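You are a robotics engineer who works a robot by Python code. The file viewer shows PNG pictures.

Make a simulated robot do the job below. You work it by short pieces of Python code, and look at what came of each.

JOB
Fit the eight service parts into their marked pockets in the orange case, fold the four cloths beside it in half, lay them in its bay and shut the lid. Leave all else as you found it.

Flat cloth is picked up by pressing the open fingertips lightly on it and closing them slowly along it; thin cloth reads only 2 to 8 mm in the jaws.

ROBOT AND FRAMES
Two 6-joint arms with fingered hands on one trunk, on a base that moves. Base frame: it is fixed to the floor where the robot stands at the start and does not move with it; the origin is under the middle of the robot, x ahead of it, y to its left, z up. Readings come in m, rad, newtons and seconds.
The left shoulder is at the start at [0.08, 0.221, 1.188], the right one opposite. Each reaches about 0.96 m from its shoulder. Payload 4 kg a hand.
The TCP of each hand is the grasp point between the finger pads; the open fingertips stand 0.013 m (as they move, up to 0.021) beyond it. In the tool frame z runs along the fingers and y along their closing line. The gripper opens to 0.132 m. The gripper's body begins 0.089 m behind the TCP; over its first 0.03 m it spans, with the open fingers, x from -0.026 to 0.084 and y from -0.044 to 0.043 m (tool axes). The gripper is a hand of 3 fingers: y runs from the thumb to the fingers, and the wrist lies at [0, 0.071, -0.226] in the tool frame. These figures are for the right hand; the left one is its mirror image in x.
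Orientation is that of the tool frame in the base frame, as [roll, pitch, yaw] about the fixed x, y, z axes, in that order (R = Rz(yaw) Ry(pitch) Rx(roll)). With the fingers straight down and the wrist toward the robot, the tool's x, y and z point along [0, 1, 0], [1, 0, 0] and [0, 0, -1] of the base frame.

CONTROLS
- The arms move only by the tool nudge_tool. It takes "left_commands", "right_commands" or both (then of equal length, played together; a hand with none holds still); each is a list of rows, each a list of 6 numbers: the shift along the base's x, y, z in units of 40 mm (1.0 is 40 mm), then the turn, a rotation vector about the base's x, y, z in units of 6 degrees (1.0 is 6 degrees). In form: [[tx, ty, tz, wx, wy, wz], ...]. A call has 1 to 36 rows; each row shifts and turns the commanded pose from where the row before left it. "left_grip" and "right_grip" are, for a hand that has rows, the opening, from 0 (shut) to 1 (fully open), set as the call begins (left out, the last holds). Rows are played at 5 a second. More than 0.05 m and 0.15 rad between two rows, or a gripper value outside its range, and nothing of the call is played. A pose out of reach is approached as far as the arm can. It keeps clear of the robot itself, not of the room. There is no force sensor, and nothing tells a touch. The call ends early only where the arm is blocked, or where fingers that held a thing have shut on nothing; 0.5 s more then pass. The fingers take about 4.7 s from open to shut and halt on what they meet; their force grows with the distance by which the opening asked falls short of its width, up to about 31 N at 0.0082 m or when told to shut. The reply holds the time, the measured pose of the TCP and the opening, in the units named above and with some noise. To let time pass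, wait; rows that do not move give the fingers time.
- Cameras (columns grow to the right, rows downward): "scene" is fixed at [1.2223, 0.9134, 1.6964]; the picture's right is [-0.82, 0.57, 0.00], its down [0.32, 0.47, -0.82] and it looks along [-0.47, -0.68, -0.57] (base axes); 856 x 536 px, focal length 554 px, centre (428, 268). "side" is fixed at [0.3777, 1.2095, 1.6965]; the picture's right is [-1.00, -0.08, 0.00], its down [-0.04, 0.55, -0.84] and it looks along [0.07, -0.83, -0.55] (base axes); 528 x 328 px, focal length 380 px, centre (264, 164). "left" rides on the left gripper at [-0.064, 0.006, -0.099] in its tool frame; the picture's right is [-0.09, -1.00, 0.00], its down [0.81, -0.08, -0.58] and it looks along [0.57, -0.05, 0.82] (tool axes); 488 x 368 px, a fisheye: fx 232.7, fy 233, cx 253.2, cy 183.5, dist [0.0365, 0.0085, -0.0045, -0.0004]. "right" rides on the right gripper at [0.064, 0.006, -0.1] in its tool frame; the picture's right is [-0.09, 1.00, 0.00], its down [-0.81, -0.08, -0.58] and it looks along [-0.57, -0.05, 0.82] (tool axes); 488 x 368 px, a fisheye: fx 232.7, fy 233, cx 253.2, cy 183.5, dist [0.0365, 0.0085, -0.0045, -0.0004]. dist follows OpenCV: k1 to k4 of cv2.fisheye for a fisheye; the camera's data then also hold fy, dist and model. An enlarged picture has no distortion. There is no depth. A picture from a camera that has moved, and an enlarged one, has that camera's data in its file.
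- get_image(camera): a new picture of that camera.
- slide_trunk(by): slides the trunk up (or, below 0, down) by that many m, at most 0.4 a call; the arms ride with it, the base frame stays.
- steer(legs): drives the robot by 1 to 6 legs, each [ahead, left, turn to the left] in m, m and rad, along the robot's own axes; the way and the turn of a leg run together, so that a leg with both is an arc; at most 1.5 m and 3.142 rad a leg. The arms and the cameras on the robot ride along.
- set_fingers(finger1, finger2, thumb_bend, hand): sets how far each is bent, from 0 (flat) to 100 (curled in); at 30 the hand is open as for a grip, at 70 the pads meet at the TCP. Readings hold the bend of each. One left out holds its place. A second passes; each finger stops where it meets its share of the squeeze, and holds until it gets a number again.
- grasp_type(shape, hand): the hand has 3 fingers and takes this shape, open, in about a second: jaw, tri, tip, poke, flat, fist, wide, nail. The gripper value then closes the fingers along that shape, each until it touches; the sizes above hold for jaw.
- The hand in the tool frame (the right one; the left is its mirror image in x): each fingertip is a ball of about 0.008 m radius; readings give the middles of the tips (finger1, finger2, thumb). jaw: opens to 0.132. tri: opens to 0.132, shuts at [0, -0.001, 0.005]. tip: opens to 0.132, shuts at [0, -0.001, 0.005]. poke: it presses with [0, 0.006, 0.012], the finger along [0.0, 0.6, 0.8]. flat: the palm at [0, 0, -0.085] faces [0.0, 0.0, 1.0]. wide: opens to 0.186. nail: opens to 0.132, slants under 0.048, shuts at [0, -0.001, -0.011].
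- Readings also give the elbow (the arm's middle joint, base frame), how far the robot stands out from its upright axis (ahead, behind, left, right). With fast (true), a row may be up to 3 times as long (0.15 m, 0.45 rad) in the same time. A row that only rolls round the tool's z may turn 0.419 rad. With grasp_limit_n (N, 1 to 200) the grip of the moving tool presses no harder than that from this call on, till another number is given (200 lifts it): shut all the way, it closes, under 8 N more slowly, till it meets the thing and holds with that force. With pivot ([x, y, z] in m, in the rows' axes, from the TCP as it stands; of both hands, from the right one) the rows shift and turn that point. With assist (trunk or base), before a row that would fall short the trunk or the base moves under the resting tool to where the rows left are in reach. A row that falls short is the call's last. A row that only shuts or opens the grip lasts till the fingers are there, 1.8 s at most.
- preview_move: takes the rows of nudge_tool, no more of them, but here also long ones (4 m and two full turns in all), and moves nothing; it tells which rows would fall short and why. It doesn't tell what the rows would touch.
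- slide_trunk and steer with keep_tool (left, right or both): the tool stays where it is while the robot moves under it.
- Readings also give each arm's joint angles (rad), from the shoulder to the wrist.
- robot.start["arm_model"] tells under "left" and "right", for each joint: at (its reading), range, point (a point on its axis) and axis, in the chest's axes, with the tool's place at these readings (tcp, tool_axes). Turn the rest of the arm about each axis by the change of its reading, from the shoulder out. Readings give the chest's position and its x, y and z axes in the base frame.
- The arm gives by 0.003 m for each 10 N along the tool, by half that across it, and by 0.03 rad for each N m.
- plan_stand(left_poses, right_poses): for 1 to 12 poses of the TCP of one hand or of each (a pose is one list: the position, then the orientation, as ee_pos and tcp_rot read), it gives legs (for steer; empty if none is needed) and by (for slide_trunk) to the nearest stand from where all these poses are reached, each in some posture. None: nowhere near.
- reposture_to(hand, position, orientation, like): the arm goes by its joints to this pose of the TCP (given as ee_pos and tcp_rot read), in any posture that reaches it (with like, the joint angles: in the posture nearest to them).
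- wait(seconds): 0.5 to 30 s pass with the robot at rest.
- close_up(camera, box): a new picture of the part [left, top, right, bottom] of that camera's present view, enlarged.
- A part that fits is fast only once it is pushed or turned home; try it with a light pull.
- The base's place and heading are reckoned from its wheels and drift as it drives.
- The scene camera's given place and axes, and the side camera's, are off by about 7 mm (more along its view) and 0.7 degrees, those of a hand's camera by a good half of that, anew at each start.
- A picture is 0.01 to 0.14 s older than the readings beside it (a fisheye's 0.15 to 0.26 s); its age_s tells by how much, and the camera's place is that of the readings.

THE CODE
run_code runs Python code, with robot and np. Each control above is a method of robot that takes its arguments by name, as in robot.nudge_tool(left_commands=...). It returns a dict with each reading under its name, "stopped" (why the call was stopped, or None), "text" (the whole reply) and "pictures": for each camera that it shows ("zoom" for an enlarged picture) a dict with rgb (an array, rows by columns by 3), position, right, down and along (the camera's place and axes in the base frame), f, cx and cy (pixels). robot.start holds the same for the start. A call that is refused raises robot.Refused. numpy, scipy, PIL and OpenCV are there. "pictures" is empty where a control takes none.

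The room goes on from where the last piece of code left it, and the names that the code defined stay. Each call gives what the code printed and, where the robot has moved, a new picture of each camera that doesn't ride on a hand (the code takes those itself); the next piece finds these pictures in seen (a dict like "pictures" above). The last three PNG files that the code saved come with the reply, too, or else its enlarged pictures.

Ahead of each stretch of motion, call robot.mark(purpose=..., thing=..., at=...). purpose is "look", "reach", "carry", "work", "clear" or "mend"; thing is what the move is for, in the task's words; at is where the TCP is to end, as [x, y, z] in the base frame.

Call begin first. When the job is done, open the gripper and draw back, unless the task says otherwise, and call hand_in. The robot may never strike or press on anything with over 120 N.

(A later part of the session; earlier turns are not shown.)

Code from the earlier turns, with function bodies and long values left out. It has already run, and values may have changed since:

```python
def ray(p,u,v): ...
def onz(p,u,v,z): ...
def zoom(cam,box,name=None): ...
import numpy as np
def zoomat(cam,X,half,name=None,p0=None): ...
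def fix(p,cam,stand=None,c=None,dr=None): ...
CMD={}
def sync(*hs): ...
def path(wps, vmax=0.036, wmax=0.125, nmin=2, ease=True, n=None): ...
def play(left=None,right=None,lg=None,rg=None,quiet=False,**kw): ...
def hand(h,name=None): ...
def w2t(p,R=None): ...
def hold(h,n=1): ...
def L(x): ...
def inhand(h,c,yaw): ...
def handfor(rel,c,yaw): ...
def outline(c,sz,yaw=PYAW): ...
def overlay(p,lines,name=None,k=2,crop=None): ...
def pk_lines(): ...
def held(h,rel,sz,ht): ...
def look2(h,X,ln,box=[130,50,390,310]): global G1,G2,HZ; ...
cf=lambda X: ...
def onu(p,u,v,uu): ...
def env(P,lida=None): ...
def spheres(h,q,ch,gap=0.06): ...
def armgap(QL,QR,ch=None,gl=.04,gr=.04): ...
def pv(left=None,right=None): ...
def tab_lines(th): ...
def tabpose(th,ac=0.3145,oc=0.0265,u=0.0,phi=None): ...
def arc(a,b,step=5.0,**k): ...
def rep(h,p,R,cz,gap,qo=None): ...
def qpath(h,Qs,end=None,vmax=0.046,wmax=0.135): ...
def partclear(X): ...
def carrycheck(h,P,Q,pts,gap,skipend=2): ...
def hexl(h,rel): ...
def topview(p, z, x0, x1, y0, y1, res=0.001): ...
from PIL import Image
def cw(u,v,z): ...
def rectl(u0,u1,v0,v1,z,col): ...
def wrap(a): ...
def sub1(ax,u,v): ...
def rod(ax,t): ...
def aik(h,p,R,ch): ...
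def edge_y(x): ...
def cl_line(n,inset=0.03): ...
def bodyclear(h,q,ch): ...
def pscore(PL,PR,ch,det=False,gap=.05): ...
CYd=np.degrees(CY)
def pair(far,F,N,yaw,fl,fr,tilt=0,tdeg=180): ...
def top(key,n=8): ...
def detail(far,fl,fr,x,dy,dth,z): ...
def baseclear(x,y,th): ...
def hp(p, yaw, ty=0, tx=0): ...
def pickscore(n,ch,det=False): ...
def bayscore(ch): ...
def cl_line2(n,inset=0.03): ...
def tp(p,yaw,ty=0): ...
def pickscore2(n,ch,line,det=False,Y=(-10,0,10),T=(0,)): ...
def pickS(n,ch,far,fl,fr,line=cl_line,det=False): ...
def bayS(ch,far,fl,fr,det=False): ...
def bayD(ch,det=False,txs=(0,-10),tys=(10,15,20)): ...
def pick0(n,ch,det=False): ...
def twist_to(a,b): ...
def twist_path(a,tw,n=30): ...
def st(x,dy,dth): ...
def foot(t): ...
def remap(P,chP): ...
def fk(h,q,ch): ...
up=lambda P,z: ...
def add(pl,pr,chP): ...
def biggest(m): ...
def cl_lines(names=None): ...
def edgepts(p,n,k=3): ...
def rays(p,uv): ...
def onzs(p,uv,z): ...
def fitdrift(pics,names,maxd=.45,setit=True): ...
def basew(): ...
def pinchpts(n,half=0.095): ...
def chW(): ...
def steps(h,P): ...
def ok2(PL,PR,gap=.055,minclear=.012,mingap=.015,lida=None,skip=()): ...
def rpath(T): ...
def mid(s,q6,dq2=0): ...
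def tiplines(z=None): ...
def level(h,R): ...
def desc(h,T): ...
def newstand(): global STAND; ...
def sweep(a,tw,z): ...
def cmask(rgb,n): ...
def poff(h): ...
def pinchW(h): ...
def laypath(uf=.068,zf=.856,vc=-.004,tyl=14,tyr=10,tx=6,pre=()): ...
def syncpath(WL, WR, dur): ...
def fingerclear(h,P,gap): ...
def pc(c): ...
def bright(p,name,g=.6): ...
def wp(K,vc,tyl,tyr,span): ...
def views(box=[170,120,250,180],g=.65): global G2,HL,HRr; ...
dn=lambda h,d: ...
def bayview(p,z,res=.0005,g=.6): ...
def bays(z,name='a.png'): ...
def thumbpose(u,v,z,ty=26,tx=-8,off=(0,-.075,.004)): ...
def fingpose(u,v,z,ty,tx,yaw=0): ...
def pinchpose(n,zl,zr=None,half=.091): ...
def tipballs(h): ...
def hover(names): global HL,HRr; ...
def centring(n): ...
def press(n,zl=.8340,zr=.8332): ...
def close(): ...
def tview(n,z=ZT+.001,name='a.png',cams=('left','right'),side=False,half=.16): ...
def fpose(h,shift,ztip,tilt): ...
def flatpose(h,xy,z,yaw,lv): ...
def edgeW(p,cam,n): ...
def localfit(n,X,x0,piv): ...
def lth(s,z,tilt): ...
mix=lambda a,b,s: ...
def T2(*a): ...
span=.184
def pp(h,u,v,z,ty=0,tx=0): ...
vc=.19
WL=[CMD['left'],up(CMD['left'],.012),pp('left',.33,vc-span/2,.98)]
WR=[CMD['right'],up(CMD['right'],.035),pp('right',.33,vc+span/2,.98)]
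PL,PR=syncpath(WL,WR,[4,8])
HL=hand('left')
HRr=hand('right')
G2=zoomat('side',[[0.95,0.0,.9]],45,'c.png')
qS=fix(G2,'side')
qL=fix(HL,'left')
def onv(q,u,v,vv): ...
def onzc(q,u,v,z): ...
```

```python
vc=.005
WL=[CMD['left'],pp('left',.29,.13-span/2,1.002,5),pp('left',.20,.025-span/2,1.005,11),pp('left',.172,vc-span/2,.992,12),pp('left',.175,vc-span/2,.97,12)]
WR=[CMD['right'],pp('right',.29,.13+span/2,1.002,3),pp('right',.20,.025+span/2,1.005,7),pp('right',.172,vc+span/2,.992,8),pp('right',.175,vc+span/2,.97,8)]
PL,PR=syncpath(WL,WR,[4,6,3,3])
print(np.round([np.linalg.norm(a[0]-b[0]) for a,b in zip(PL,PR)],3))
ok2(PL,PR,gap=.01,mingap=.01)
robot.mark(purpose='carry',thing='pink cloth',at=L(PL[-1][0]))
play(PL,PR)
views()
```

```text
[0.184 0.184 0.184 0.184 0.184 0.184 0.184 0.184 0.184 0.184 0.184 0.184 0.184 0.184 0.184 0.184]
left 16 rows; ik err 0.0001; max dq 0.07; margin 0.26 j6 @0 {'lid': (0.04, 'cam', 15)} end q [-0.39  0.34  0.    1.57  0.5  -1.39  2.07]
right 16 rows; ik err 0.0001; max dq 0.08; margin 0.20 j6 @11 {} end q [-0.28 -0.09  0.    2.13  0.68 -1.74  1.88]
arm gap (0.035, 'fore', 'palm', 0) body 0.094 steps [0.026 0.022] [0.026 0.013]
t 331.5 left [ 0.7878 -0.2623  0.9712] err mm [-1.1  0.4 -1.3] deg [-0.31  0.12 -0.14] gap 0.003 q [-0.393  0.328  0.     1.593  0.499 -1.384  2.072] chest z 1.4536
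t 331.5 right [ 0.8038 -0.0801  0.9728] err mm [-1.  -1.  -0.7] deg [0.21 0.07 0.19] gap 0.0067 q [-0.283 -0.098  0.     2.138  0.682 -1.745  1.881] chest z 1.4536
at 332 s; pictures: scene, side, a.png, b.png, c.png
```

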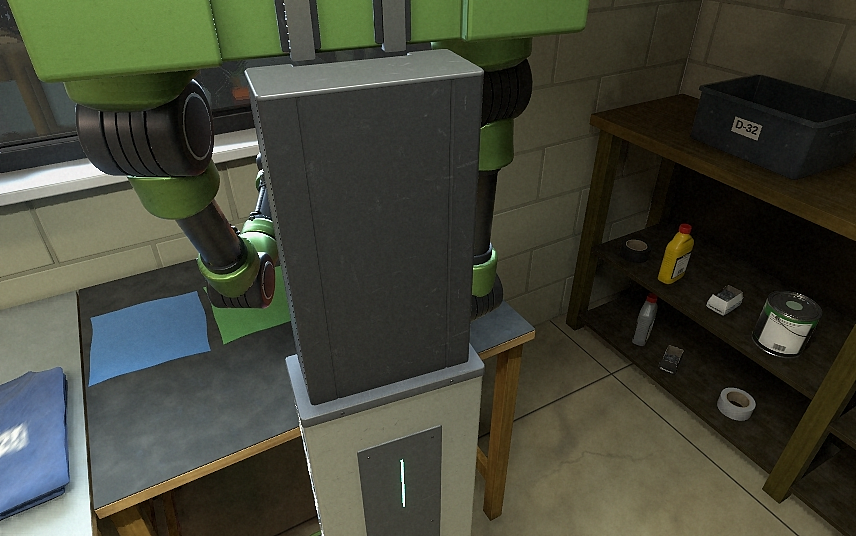

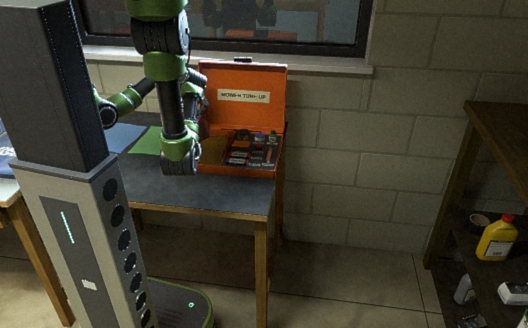

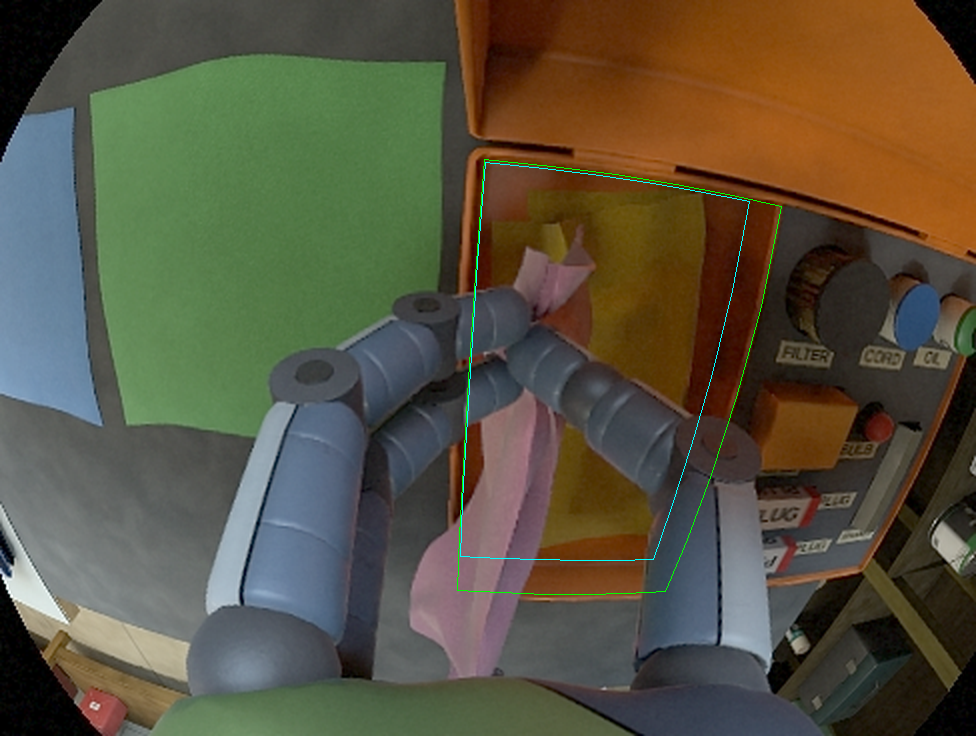

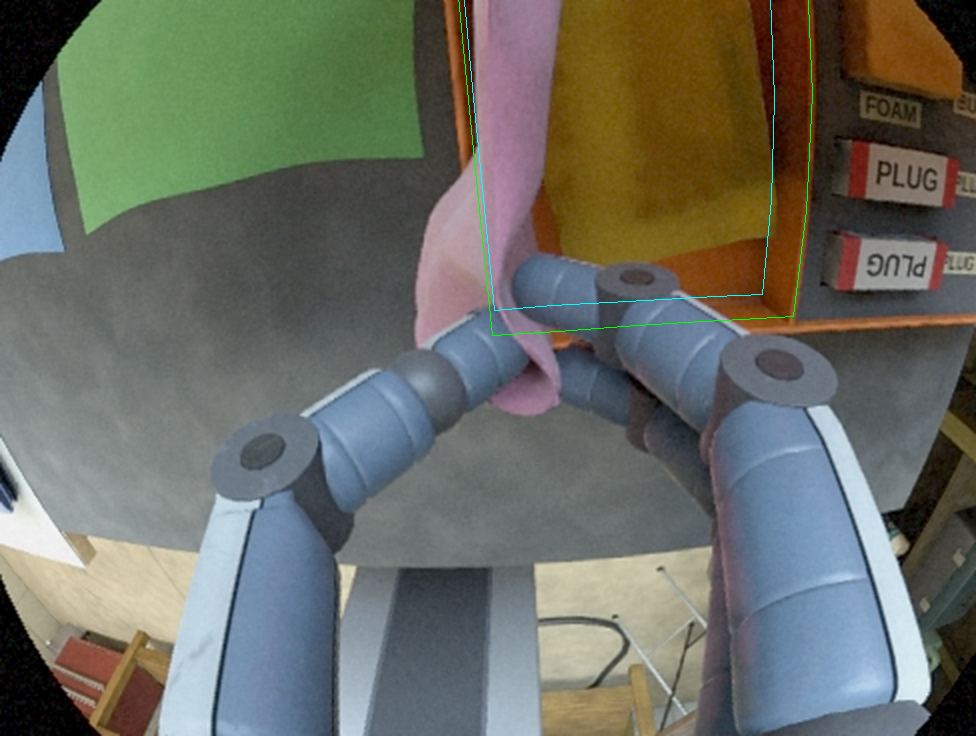

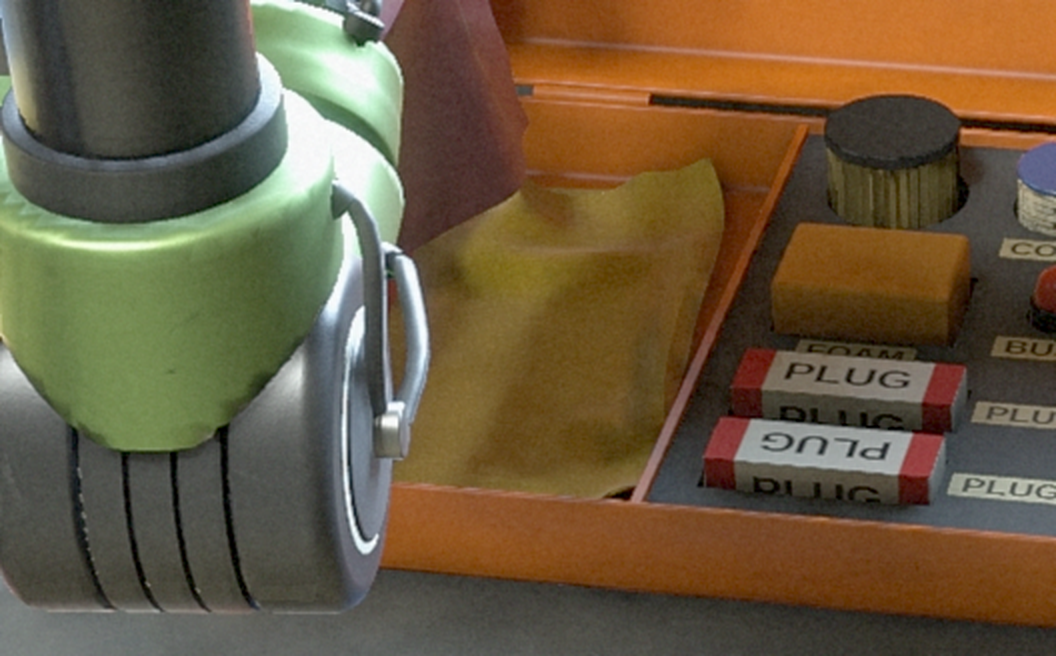

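```python
bright(zoom('left',[225,90,325,190]),'a.png',.6)
bright(zoom('left',[180,180,330,350]),'b.png',.7)
bright(zoom('right',[190,60,330,230]),'c.png',.8)
```

```text
at 332 s; pictures: a.png, b.png, c.png
```

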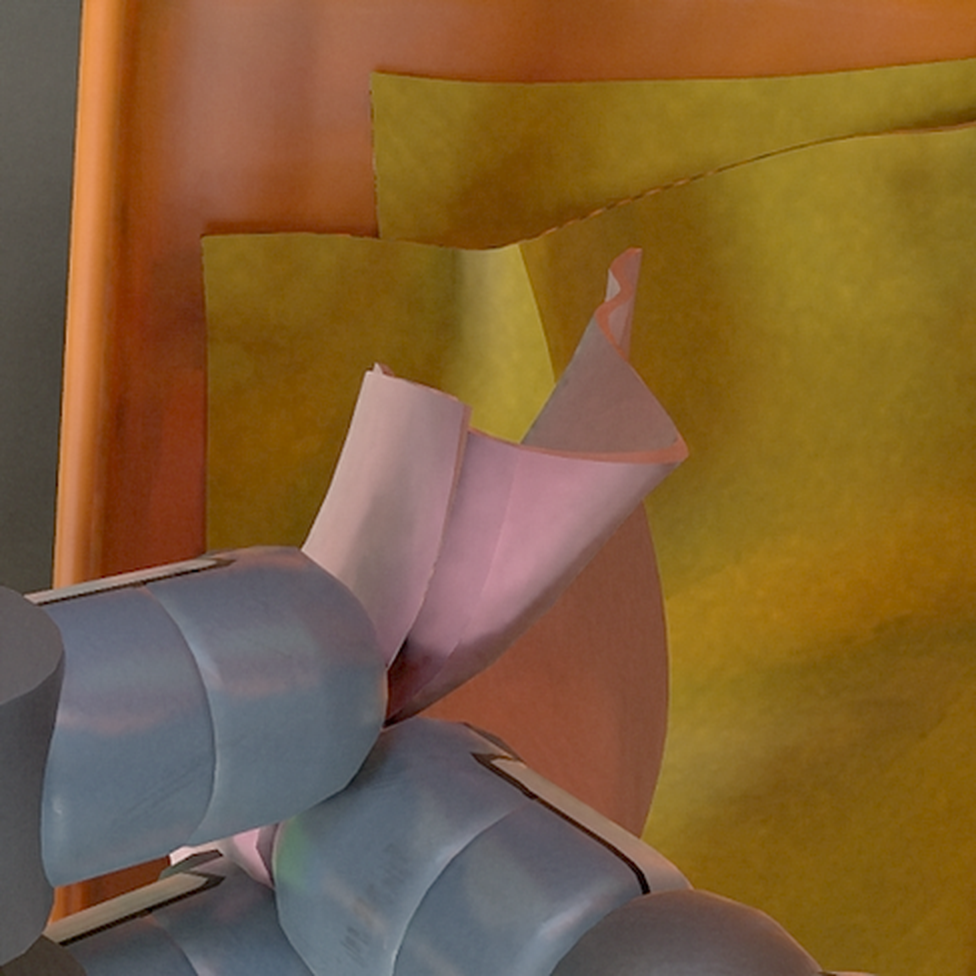

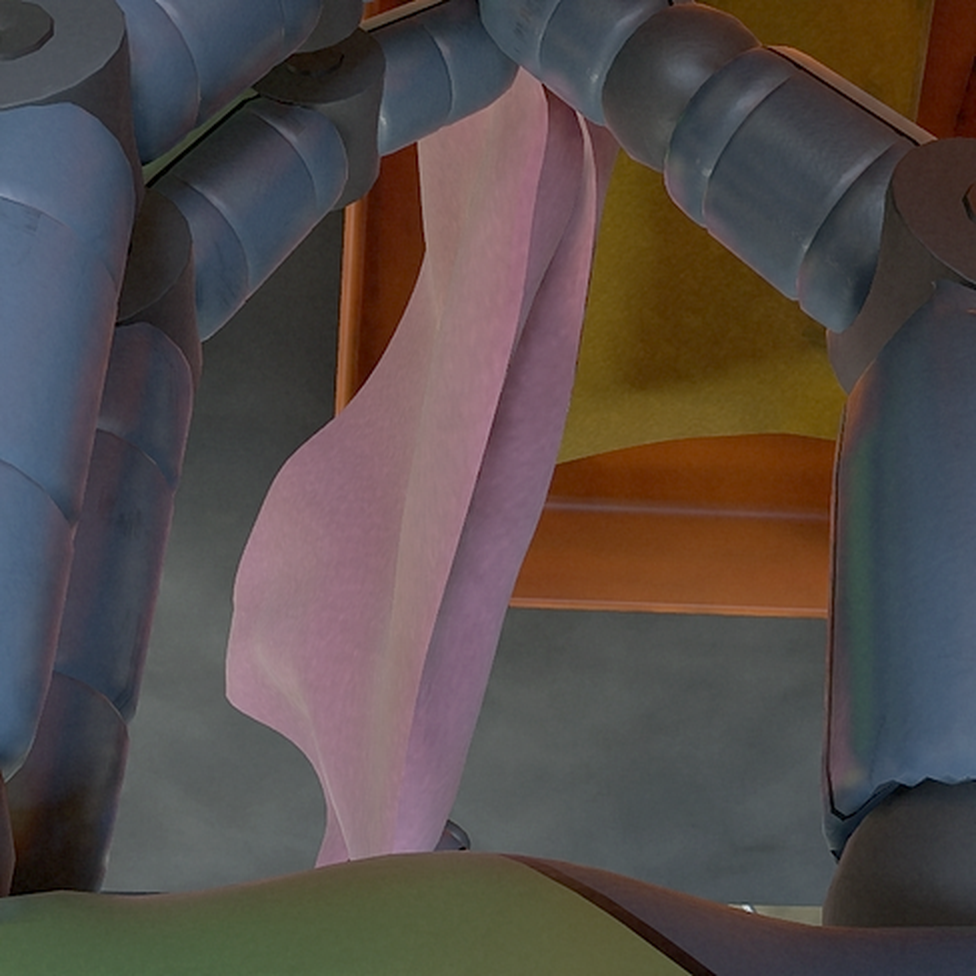

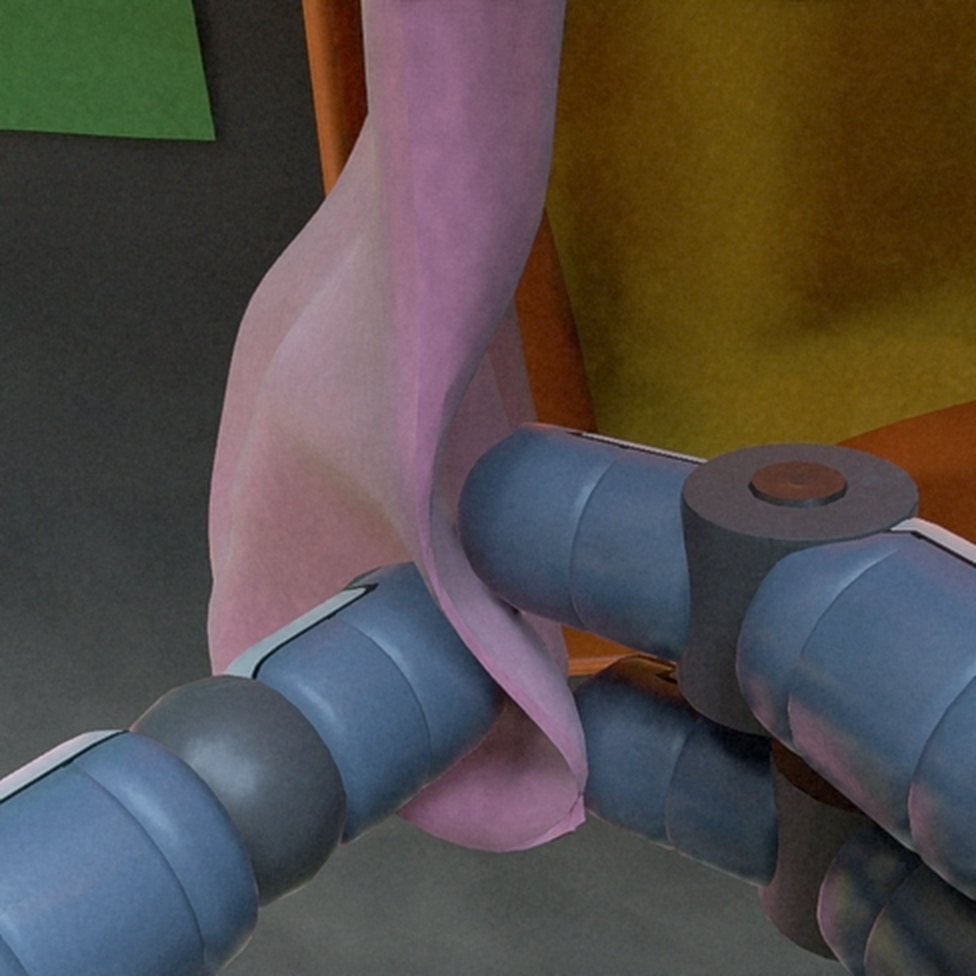

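```python
qL=fix(HL,'left');qR=fix(HRr,'right')
for z in(.83,.84,.85,.86): print(z,onzc(qL,581/2,227/2,z),onzc(qL,527/2,246/2,z+.03))
def lay(K,tyl,tyr,vc,span):
    WL=[CMD['left']]+[pp('left',u+dl,vc-span/2,z+dz,tyl,tx) for u,z,tx,dl,dz in K]
    WR=[CMD['right']]+[pp('right',u,vc+span/2,z,tyr,tx) for u,z,tx,dl,dz in K]
    return WL,WR
K=[(.2,.966,0,.005,0),(.192,.948,0,.005,-.004),(.165,.932,1,.005,-.006),(.125,.912,3,.008,-.005),(.092,.886,5,.01,-.003),(.074,.862,6,.011,0)]
for tyl,tyr in((12,8),(12,4),(12,0),(10,2),(8,2)):
    WL,WR=lay(K,tyl,tyr,.005,.186);PL,PR=syncpath(WL,WR,[3,2,2,3,3,3])
    print(tyl,tyr)
    try: ok2(PL,PR,gap=.01,mingap=.005,minclear=0,skip=('case',))
    except AssertionError as e: print('X',str(e)[:200])
```

```text
0.83 [ 0.135 -0.112  0.83 ] [ 0.166 -0.102  0.86 ]
0.84 [ 0.136 -0.113  0.84 ] [ 0.167 -0.103  0.87 ]
0.85 [ 0.138 -0.113  0.85 ] [ 0.167 -0.105  0.88 ]
0.86 [ 0.14  -0.114  0.86 ] [ 0.168 -0.106  0.89 ]
12 8
left 16 rows; ik err 0.0001; max dq 0.05; margin 0.59 j6 @2 {'lid': (0.027, 'cam', 9)} end q [-0.49  0.44  0.    1.08  0.65 -0.96  1.89]
right 16 rows; ik err 0.0001; max dq 0.04; margin 0.28 j6 @0 {} end q [-0.04 -0.16  0.    1.89  0.61 -1.64  1.5 ]
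arm gap (0.041, 'palm', 'cam', 0) body 0.085 steps [0.017 0.012] [0.017 0.012]
12 4
left 16 rows; ik err 0.0001; max dq 0.05; margin 0.59 j6 @2 {'lid': (0.027, 'cam', 9)} end q [-0.49  0.44  0.    1.08  0.65 -0.96  1.89]
right 16 rows; ik err 0.0001; max dq 0.04; margin 0.26 j6 @0 {} end q [-0.05 -0.12  0.    1.85  0.6  -1.7   1.55]
arm gap (0.034, 'palm', 'cam', 2) body 0.094 steps [0.017 0.012] [0.017 0.023]
12 0
left 16 rows; ik err 0.0001; max dq 0.05; margin 0.59 j6 @2 {'lid': (0.027, 'cam', 9)} end q [-0.49  0.44  0.    1.08  0.65 -0.96  1.89]
right 16 rows; ik err 0.0001; max dq 0.05; margin 0.20 j6 @10 {} end q [-0.05 -0.07  0.    1.81  0.6  -1.76  1.59]
arm gap (0.027, 'palm', 'cam', 7) body 0.105 steps [0.017 0.012] [0.017 0.047]
10 2
left 16 rows; ik err 0.0000; max dq 0.05; margin 0.56 j6 @2 {'lid': (0.022, 'cam', 9)} end q [-0.48  0.46  0.    1.05  0.66 -0.98  1.9 ]
right 16 rows; ik err 0.0001; max dq 0.04; margin 0.23 j6 @10 {} end q [-0.05 -0.1   0.    1.83  0.6  -1.73  1.57]
arm gap (0.035, 'palm', 'cam', 8) body 0.100 steps [0.017 0.012] [0.017 0.035]
8 2
left 16 rows; ik err 0.0000; max dq 0.05; margin 0.54 j6 @2 {'lid': (0.018, 'cam', 9)} end q [-0.48  0.48  0.    1.02  0.68 -1.    1.9 ]
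right 16 rows; ik err 0.0001; max dq 0.04; margin 0.23 j6 @10 {} end q [-0.05 -0.1   0.    1.83  0.6  -1.73  1.57]
arm gap (0.039, 'palm', 'cam', 8) body 0.100 steps [0.017 0.023] [0.017 0.035]
at 332 s; pictures: scene, side
```

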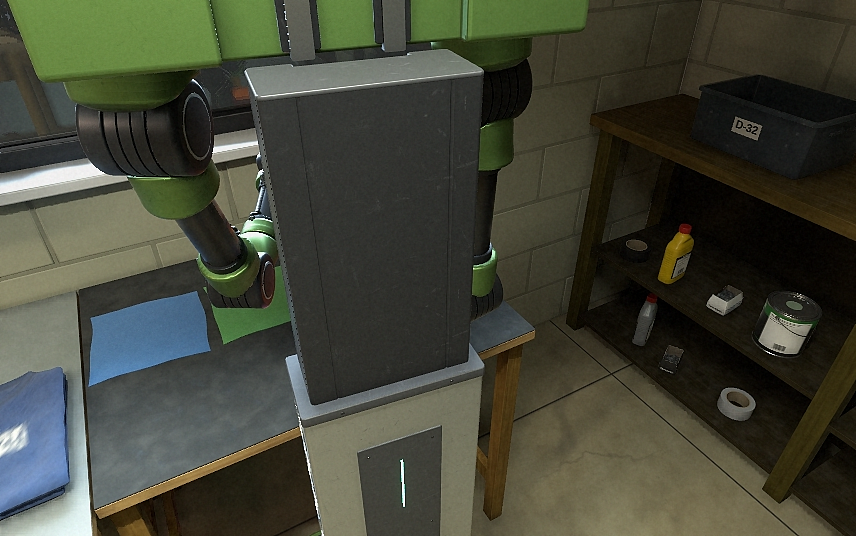

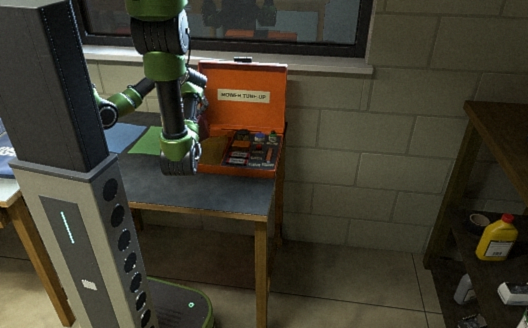

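```python
K=[(.2,.968,0,.012,0),(.2,.953,0,.013,-.002)]
WL,WR=lay(K,10,2,.003,.187);PL,PR=syncpath(WL,WR,[4,2])
ok2(PL,PR,gap=.01,mingap=.01)
robot.mark(purpose='carry',thing='pink cloth',at=L(PL[-1][0]))
play(PL,PR)
views();bright(zoom('left',[205,80,325,200]),'c.png',.6)
```

```text
left 6 rows; ik err 0.0001; max dq 0.03; margin 0.55 j6 @3 {'lid': (0.037, 'cam', 1)} end q [-0.31  0.31  0.    1.57  0.55 -1.42  2.01]
right 6 rows; ik err 0.0001; max dq 0.03; margin 0.23 j6 @3 {} end q [-0.34 -0.04  0.    2.02  0.69 -1.74  1.96]
arm gap (0.037, 'palm', 'cam', 5) body 0.103 steps [0.013 0.009] [0.009 0.026]
t 333.4 left [ 0.8262 -0.2697  0.9514] err mm [-0.6  0.1 -2. ] deg [-0.49  0.02 -0.23] gap 0.003 q [-0.312  0.295  0.     1.587  0.55  -1.412  2.002] chest z 1.4536
t 333.4 right [ 0.8284 -0.0833  0.9556] err mm [-1.2 -1.1 -0.4] deg [0.   0.09 0.09] gap 0.0067 q [-0.342 -0.04   0.     2.032  0.684 -1.744  1.963] chest z 1.4536
at 334 s; pictures: scene, side, a.png, b.png, c.png
```

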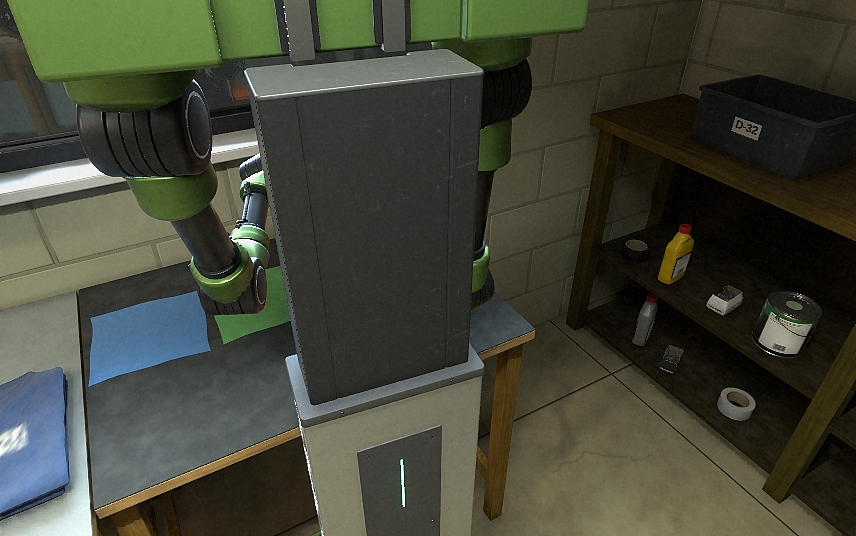

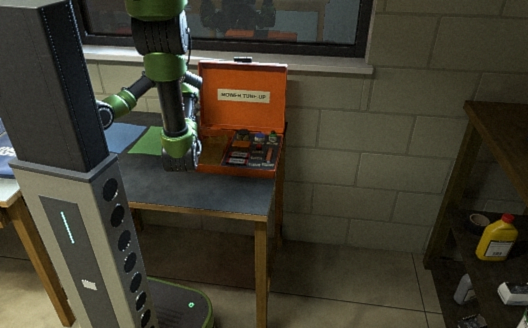

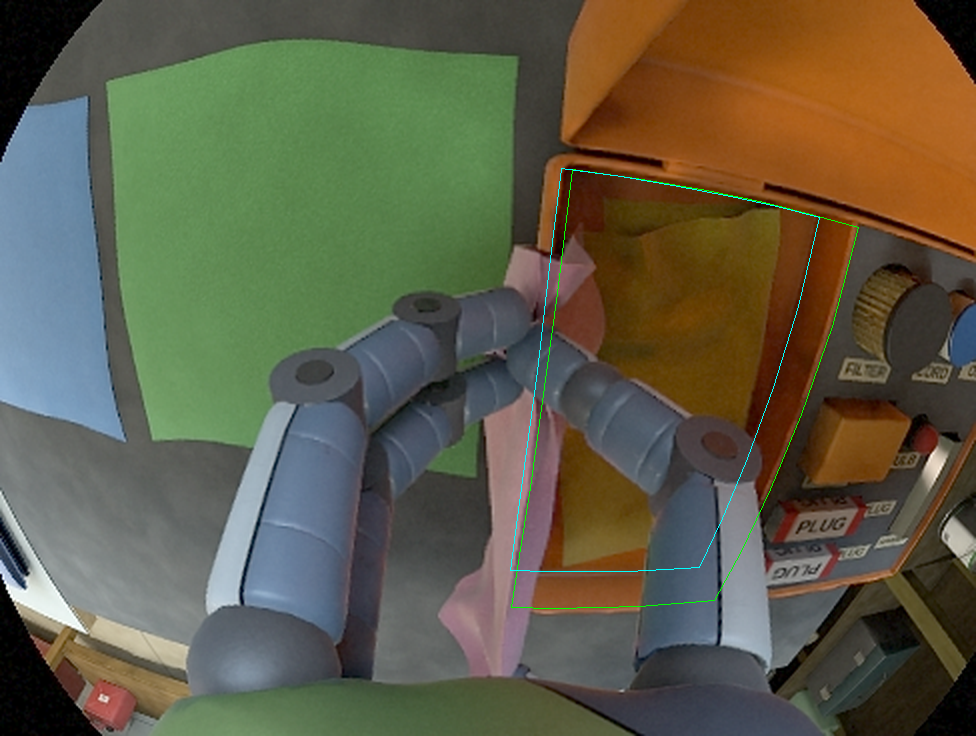

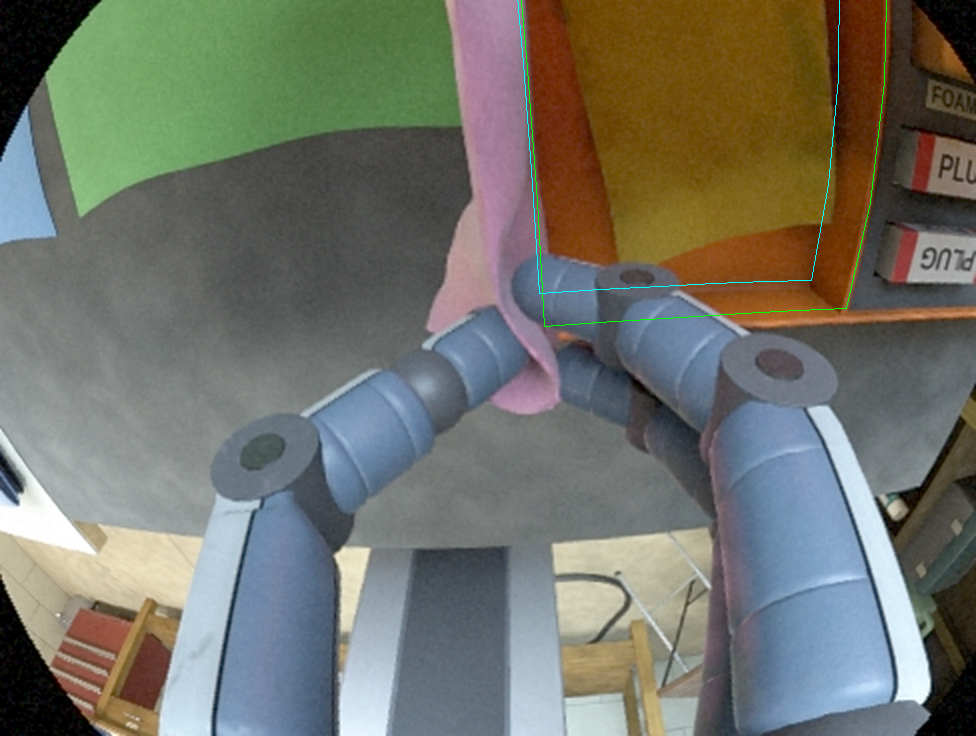

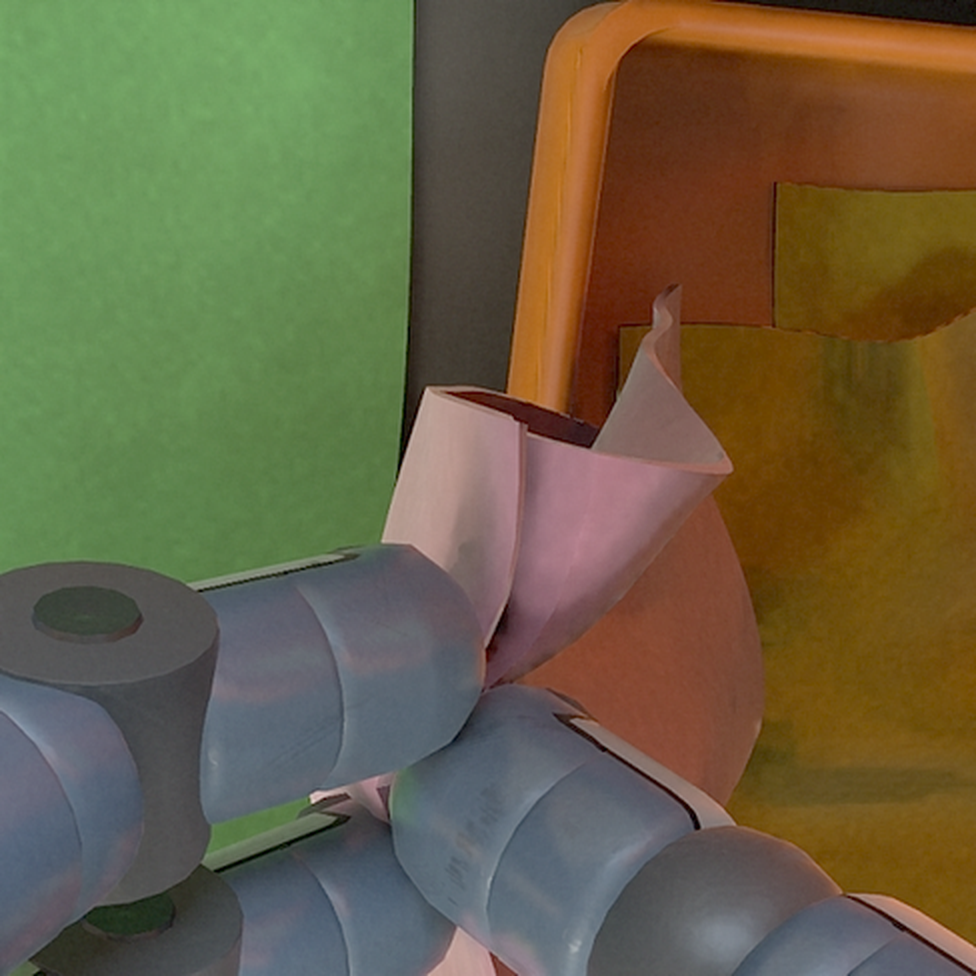

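```python
K=[(.19,.943,0,.012,-.004),(.163,.931,1,.008,-.006),(.125,.911,3,.008,-.005)]
WL,WR=lay(K,10,2,.003,.187);PL,PR=syncpath(WL,WR,[2,2,4])
ok2(PL,PR,gap=.01,mingap=.01)
robot.mark(purpose='carry',thing='pink cloth',at=L(PL[-1][0]))
play(PL,PR)
views();bright(zoom('left',[185,80,325,220]),'c.png',.6)
```

```text
left 8 rows; ik err 0.0001; max dq 0.05; margin 0.60 j6 @0 {'lid': (0.02, 'cam', 7)} end q [-0.43  0.39  0.    1.31  0.58 -1.18  1.99]
right 8 rows; ik err 0.0001; max dq 0.04; margin 0.23 j6 @7 {} end q [-0.16 -0.08  0.    1.95  0.66 -1.77  1.75]
arm gap (0.036, 'palm', 'cam', 2) body 0.103 steps [0.018 0.009] [0.016 0.009]
t 336.5 left [ 0.7461 -0.2633  0.9062] err mm [-1.1 -0.4 -1.9] deg [-0.19  0.09 -0.13] gap 0.0014 q [-0.429  0.379  0.     1.319  0.576 -1.176  1.991] chest z 1.4536
t 336.5 right [ 0.7547 -0.0762  0.9132] err mm [-0.3 -0.4 -0.5] deg [-0.19 -0.2   0.21] gap 0.0067 q [-0.162 -0.087  0.     1.962  0.663 -1.772  1.744] chest z 1.4536
at 338 s; pictures: scene, side, a.png, b.png, c.png
```

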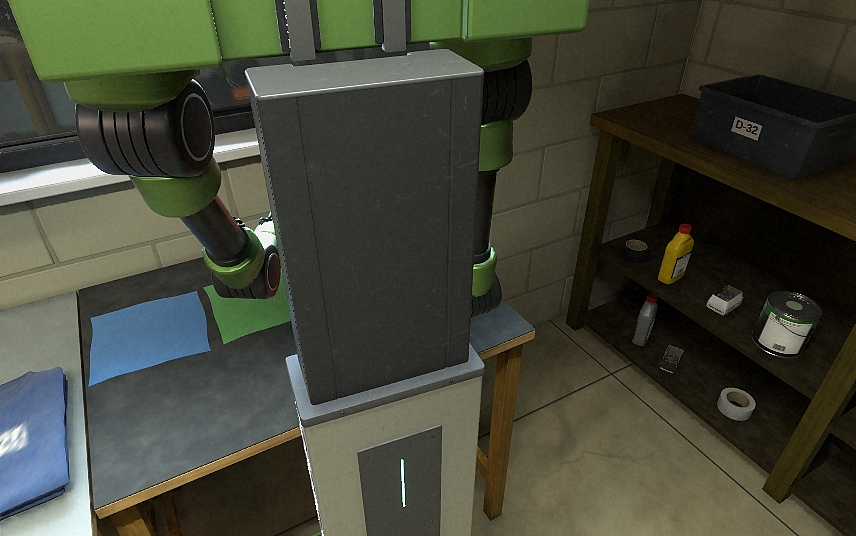

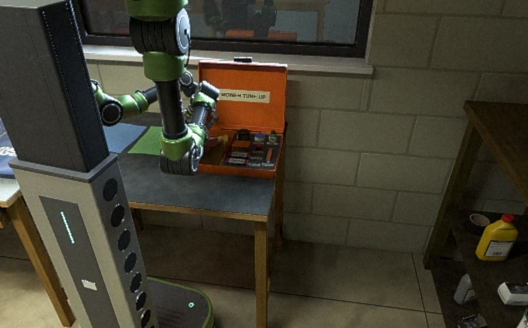

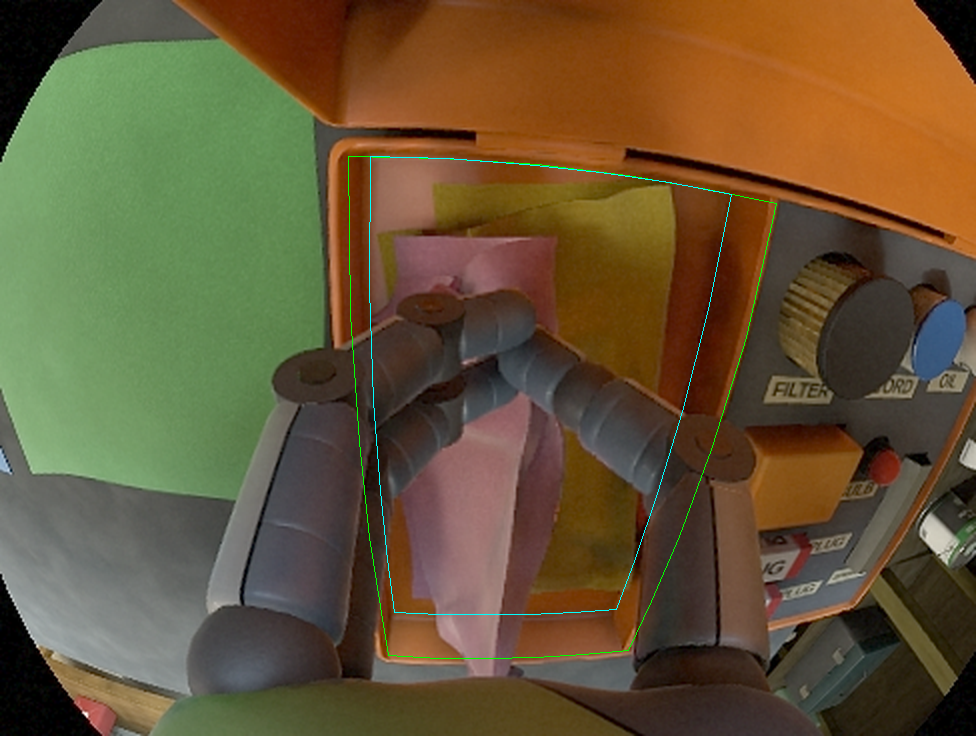

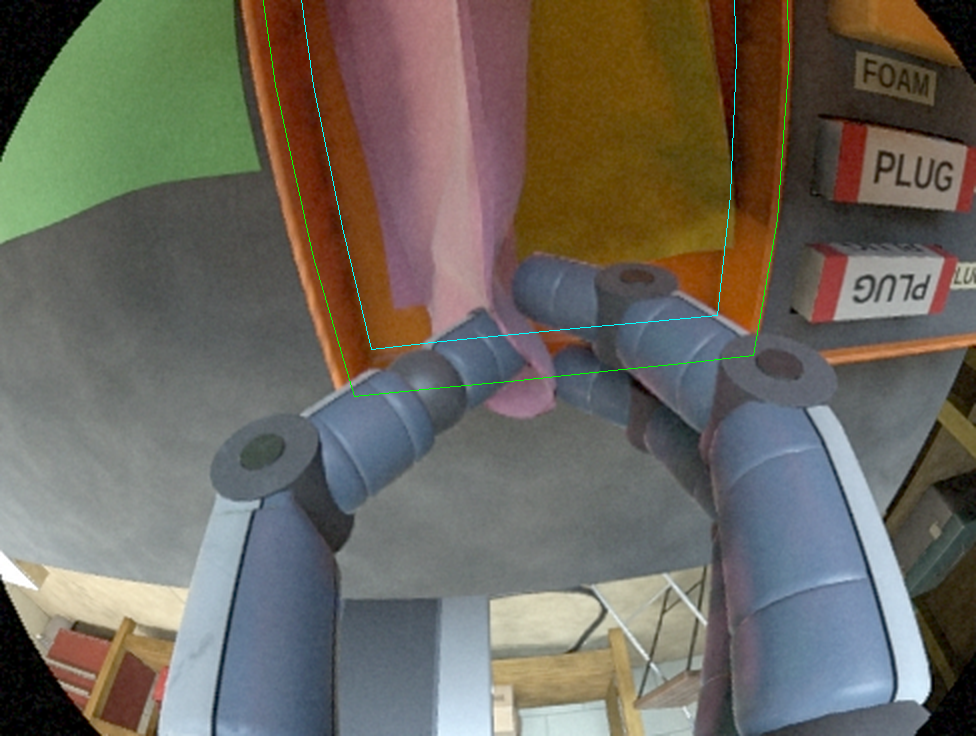

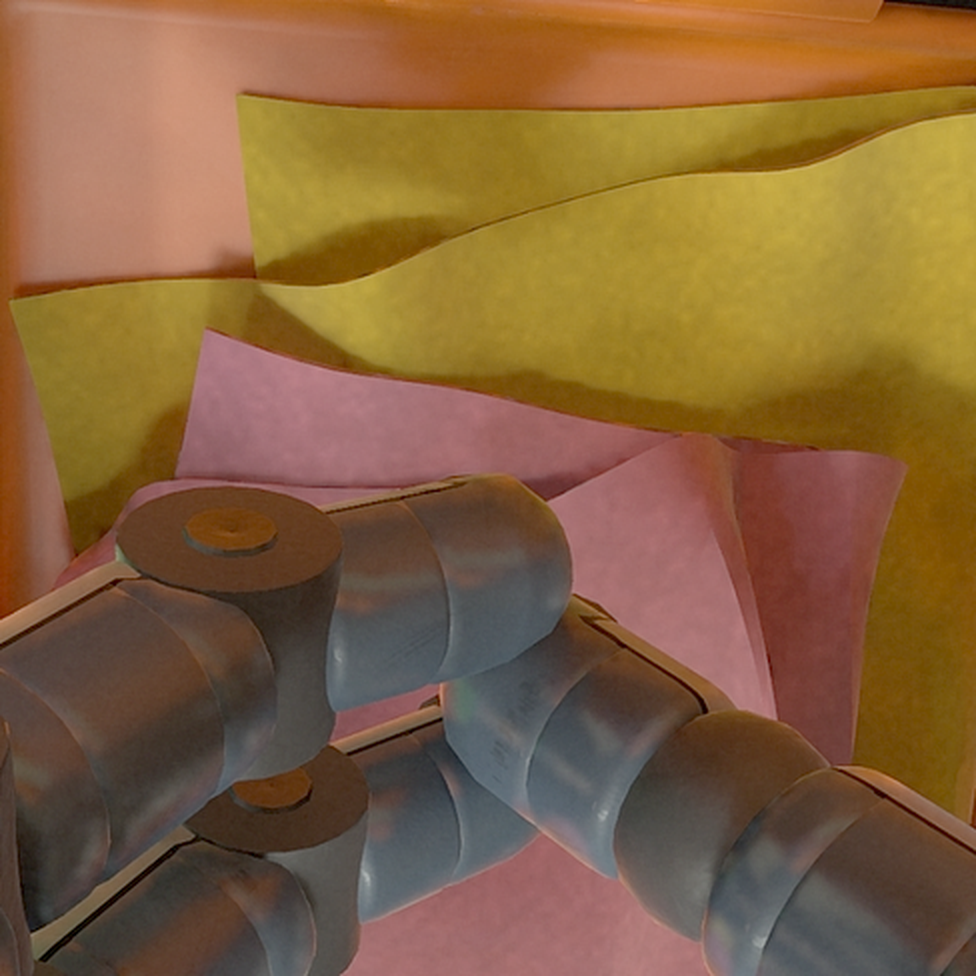

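```python
sync('left');T=pp('left',.135,-.085,.945,12,0);T=(T[0],T[1])
PL=path([CMD['left'],T],n=5);PR=hold('right',5)
ok2(PL,PR,gap=.06,mingap=.008)
robot.mark(purpose='mend',thing='pink cloth',at=L(T[0]))
play(PL,None,lg=.06/.132)
views();bright(zoom('left',[175,80,345,250]),'b.png',.6)
```

```text
left 5 rows; ik err 0.0000; max dq 0.04; margin 0.74 j6 @4 {'lid': (0.022, 'cam', 0)} end q [-0.46  0.38  0.    1.44  0.48 -1.27  2.09]
right 5 rows; ik err 0.0000; max dq 0.01; margin 0.23 j6 @0 {} end q [-0.16 -0.08  0.    1.95  0.66 -1.77  1.75]
arm gap (0.032, 'palm', 'cam', 3) body 0.103 steps [0.011 0.017] [0. 0.]
t 339.7 left [ 0.7486 -0.2571  0.9467] err mm [ 0.2  0.1 -0.3] deg [0.2  0.07 0.27] gap 0.0598 q [-0.459  0.372  0.     1.456  0.476 -1.274  2.094] chest z 1.4536
at 340 s; pictures: scene, side, a.png, c.png, b.png
```

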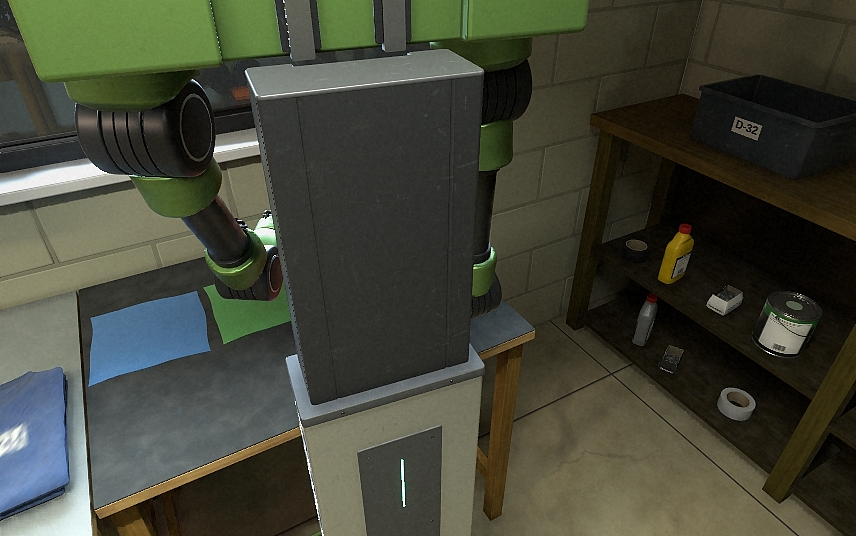

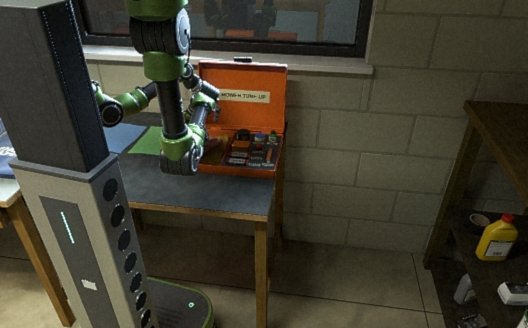

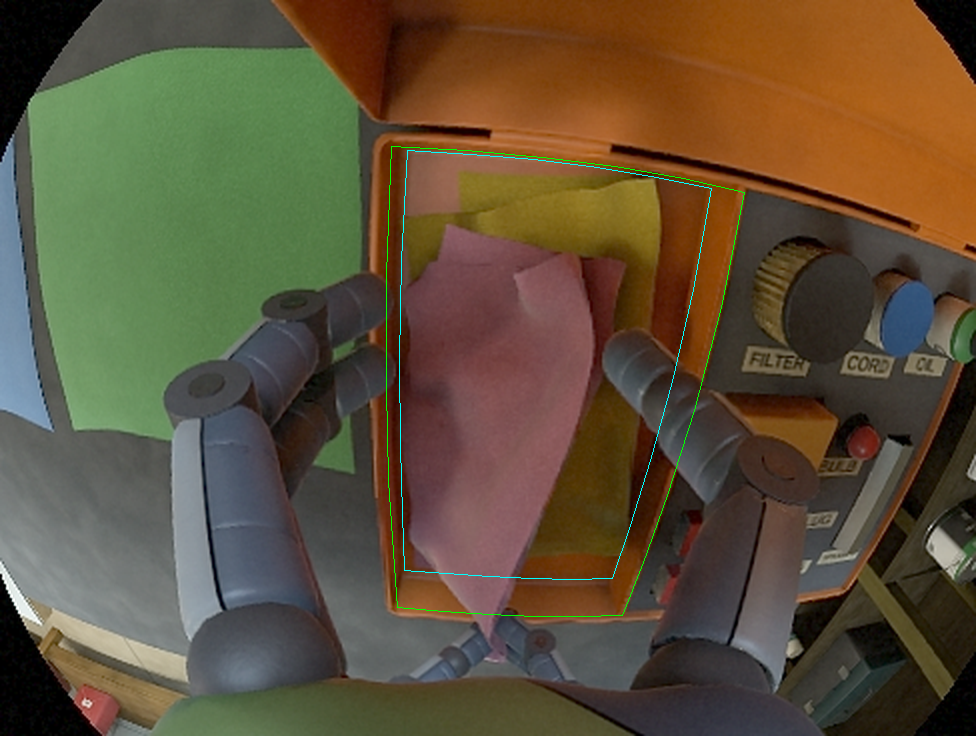

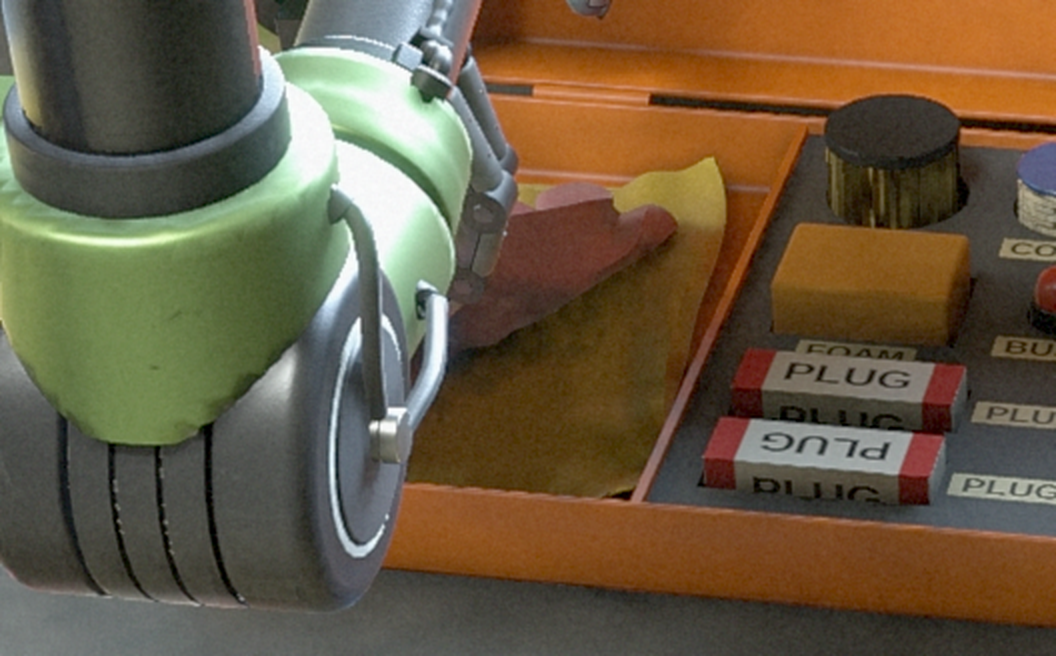

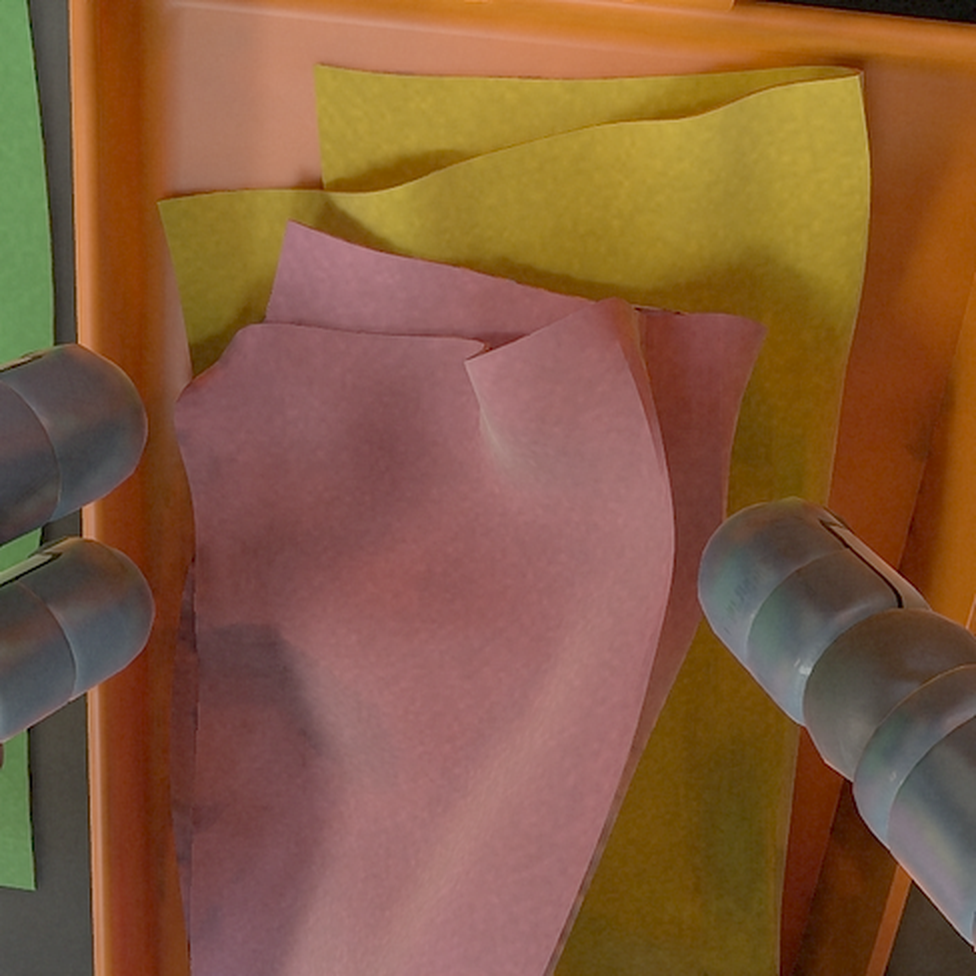

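```python
ZL=zoom('left',[195,95,325,175]);qz=fix(ZL,'left');print(ZL['rgb'].shape)
ZS=zoom('side',[200,136,228,152]);qs=fix(ZS,'side');print(ZS['rgb'].shape)
bright(ZL,'a.png',.55)
Image.fromarray((255*(ZS['rgb']/255.)**.5).astype('uint8')).resize((ZS['rgb'].shape[1]*2,ZS['rgb'].shape[0]*2),Image.LANCZOS).save('b.png')
im=Image.fromarray(bayview(fix(HL,'left'),.838));im.resize((im.width*2,im.height*2),Image.LANCZOS).save('c.png')
```

```text
(488, 488, 3)
(328, 528, 3)
at 340 s; pictures: a.png, b.png, c.png
```

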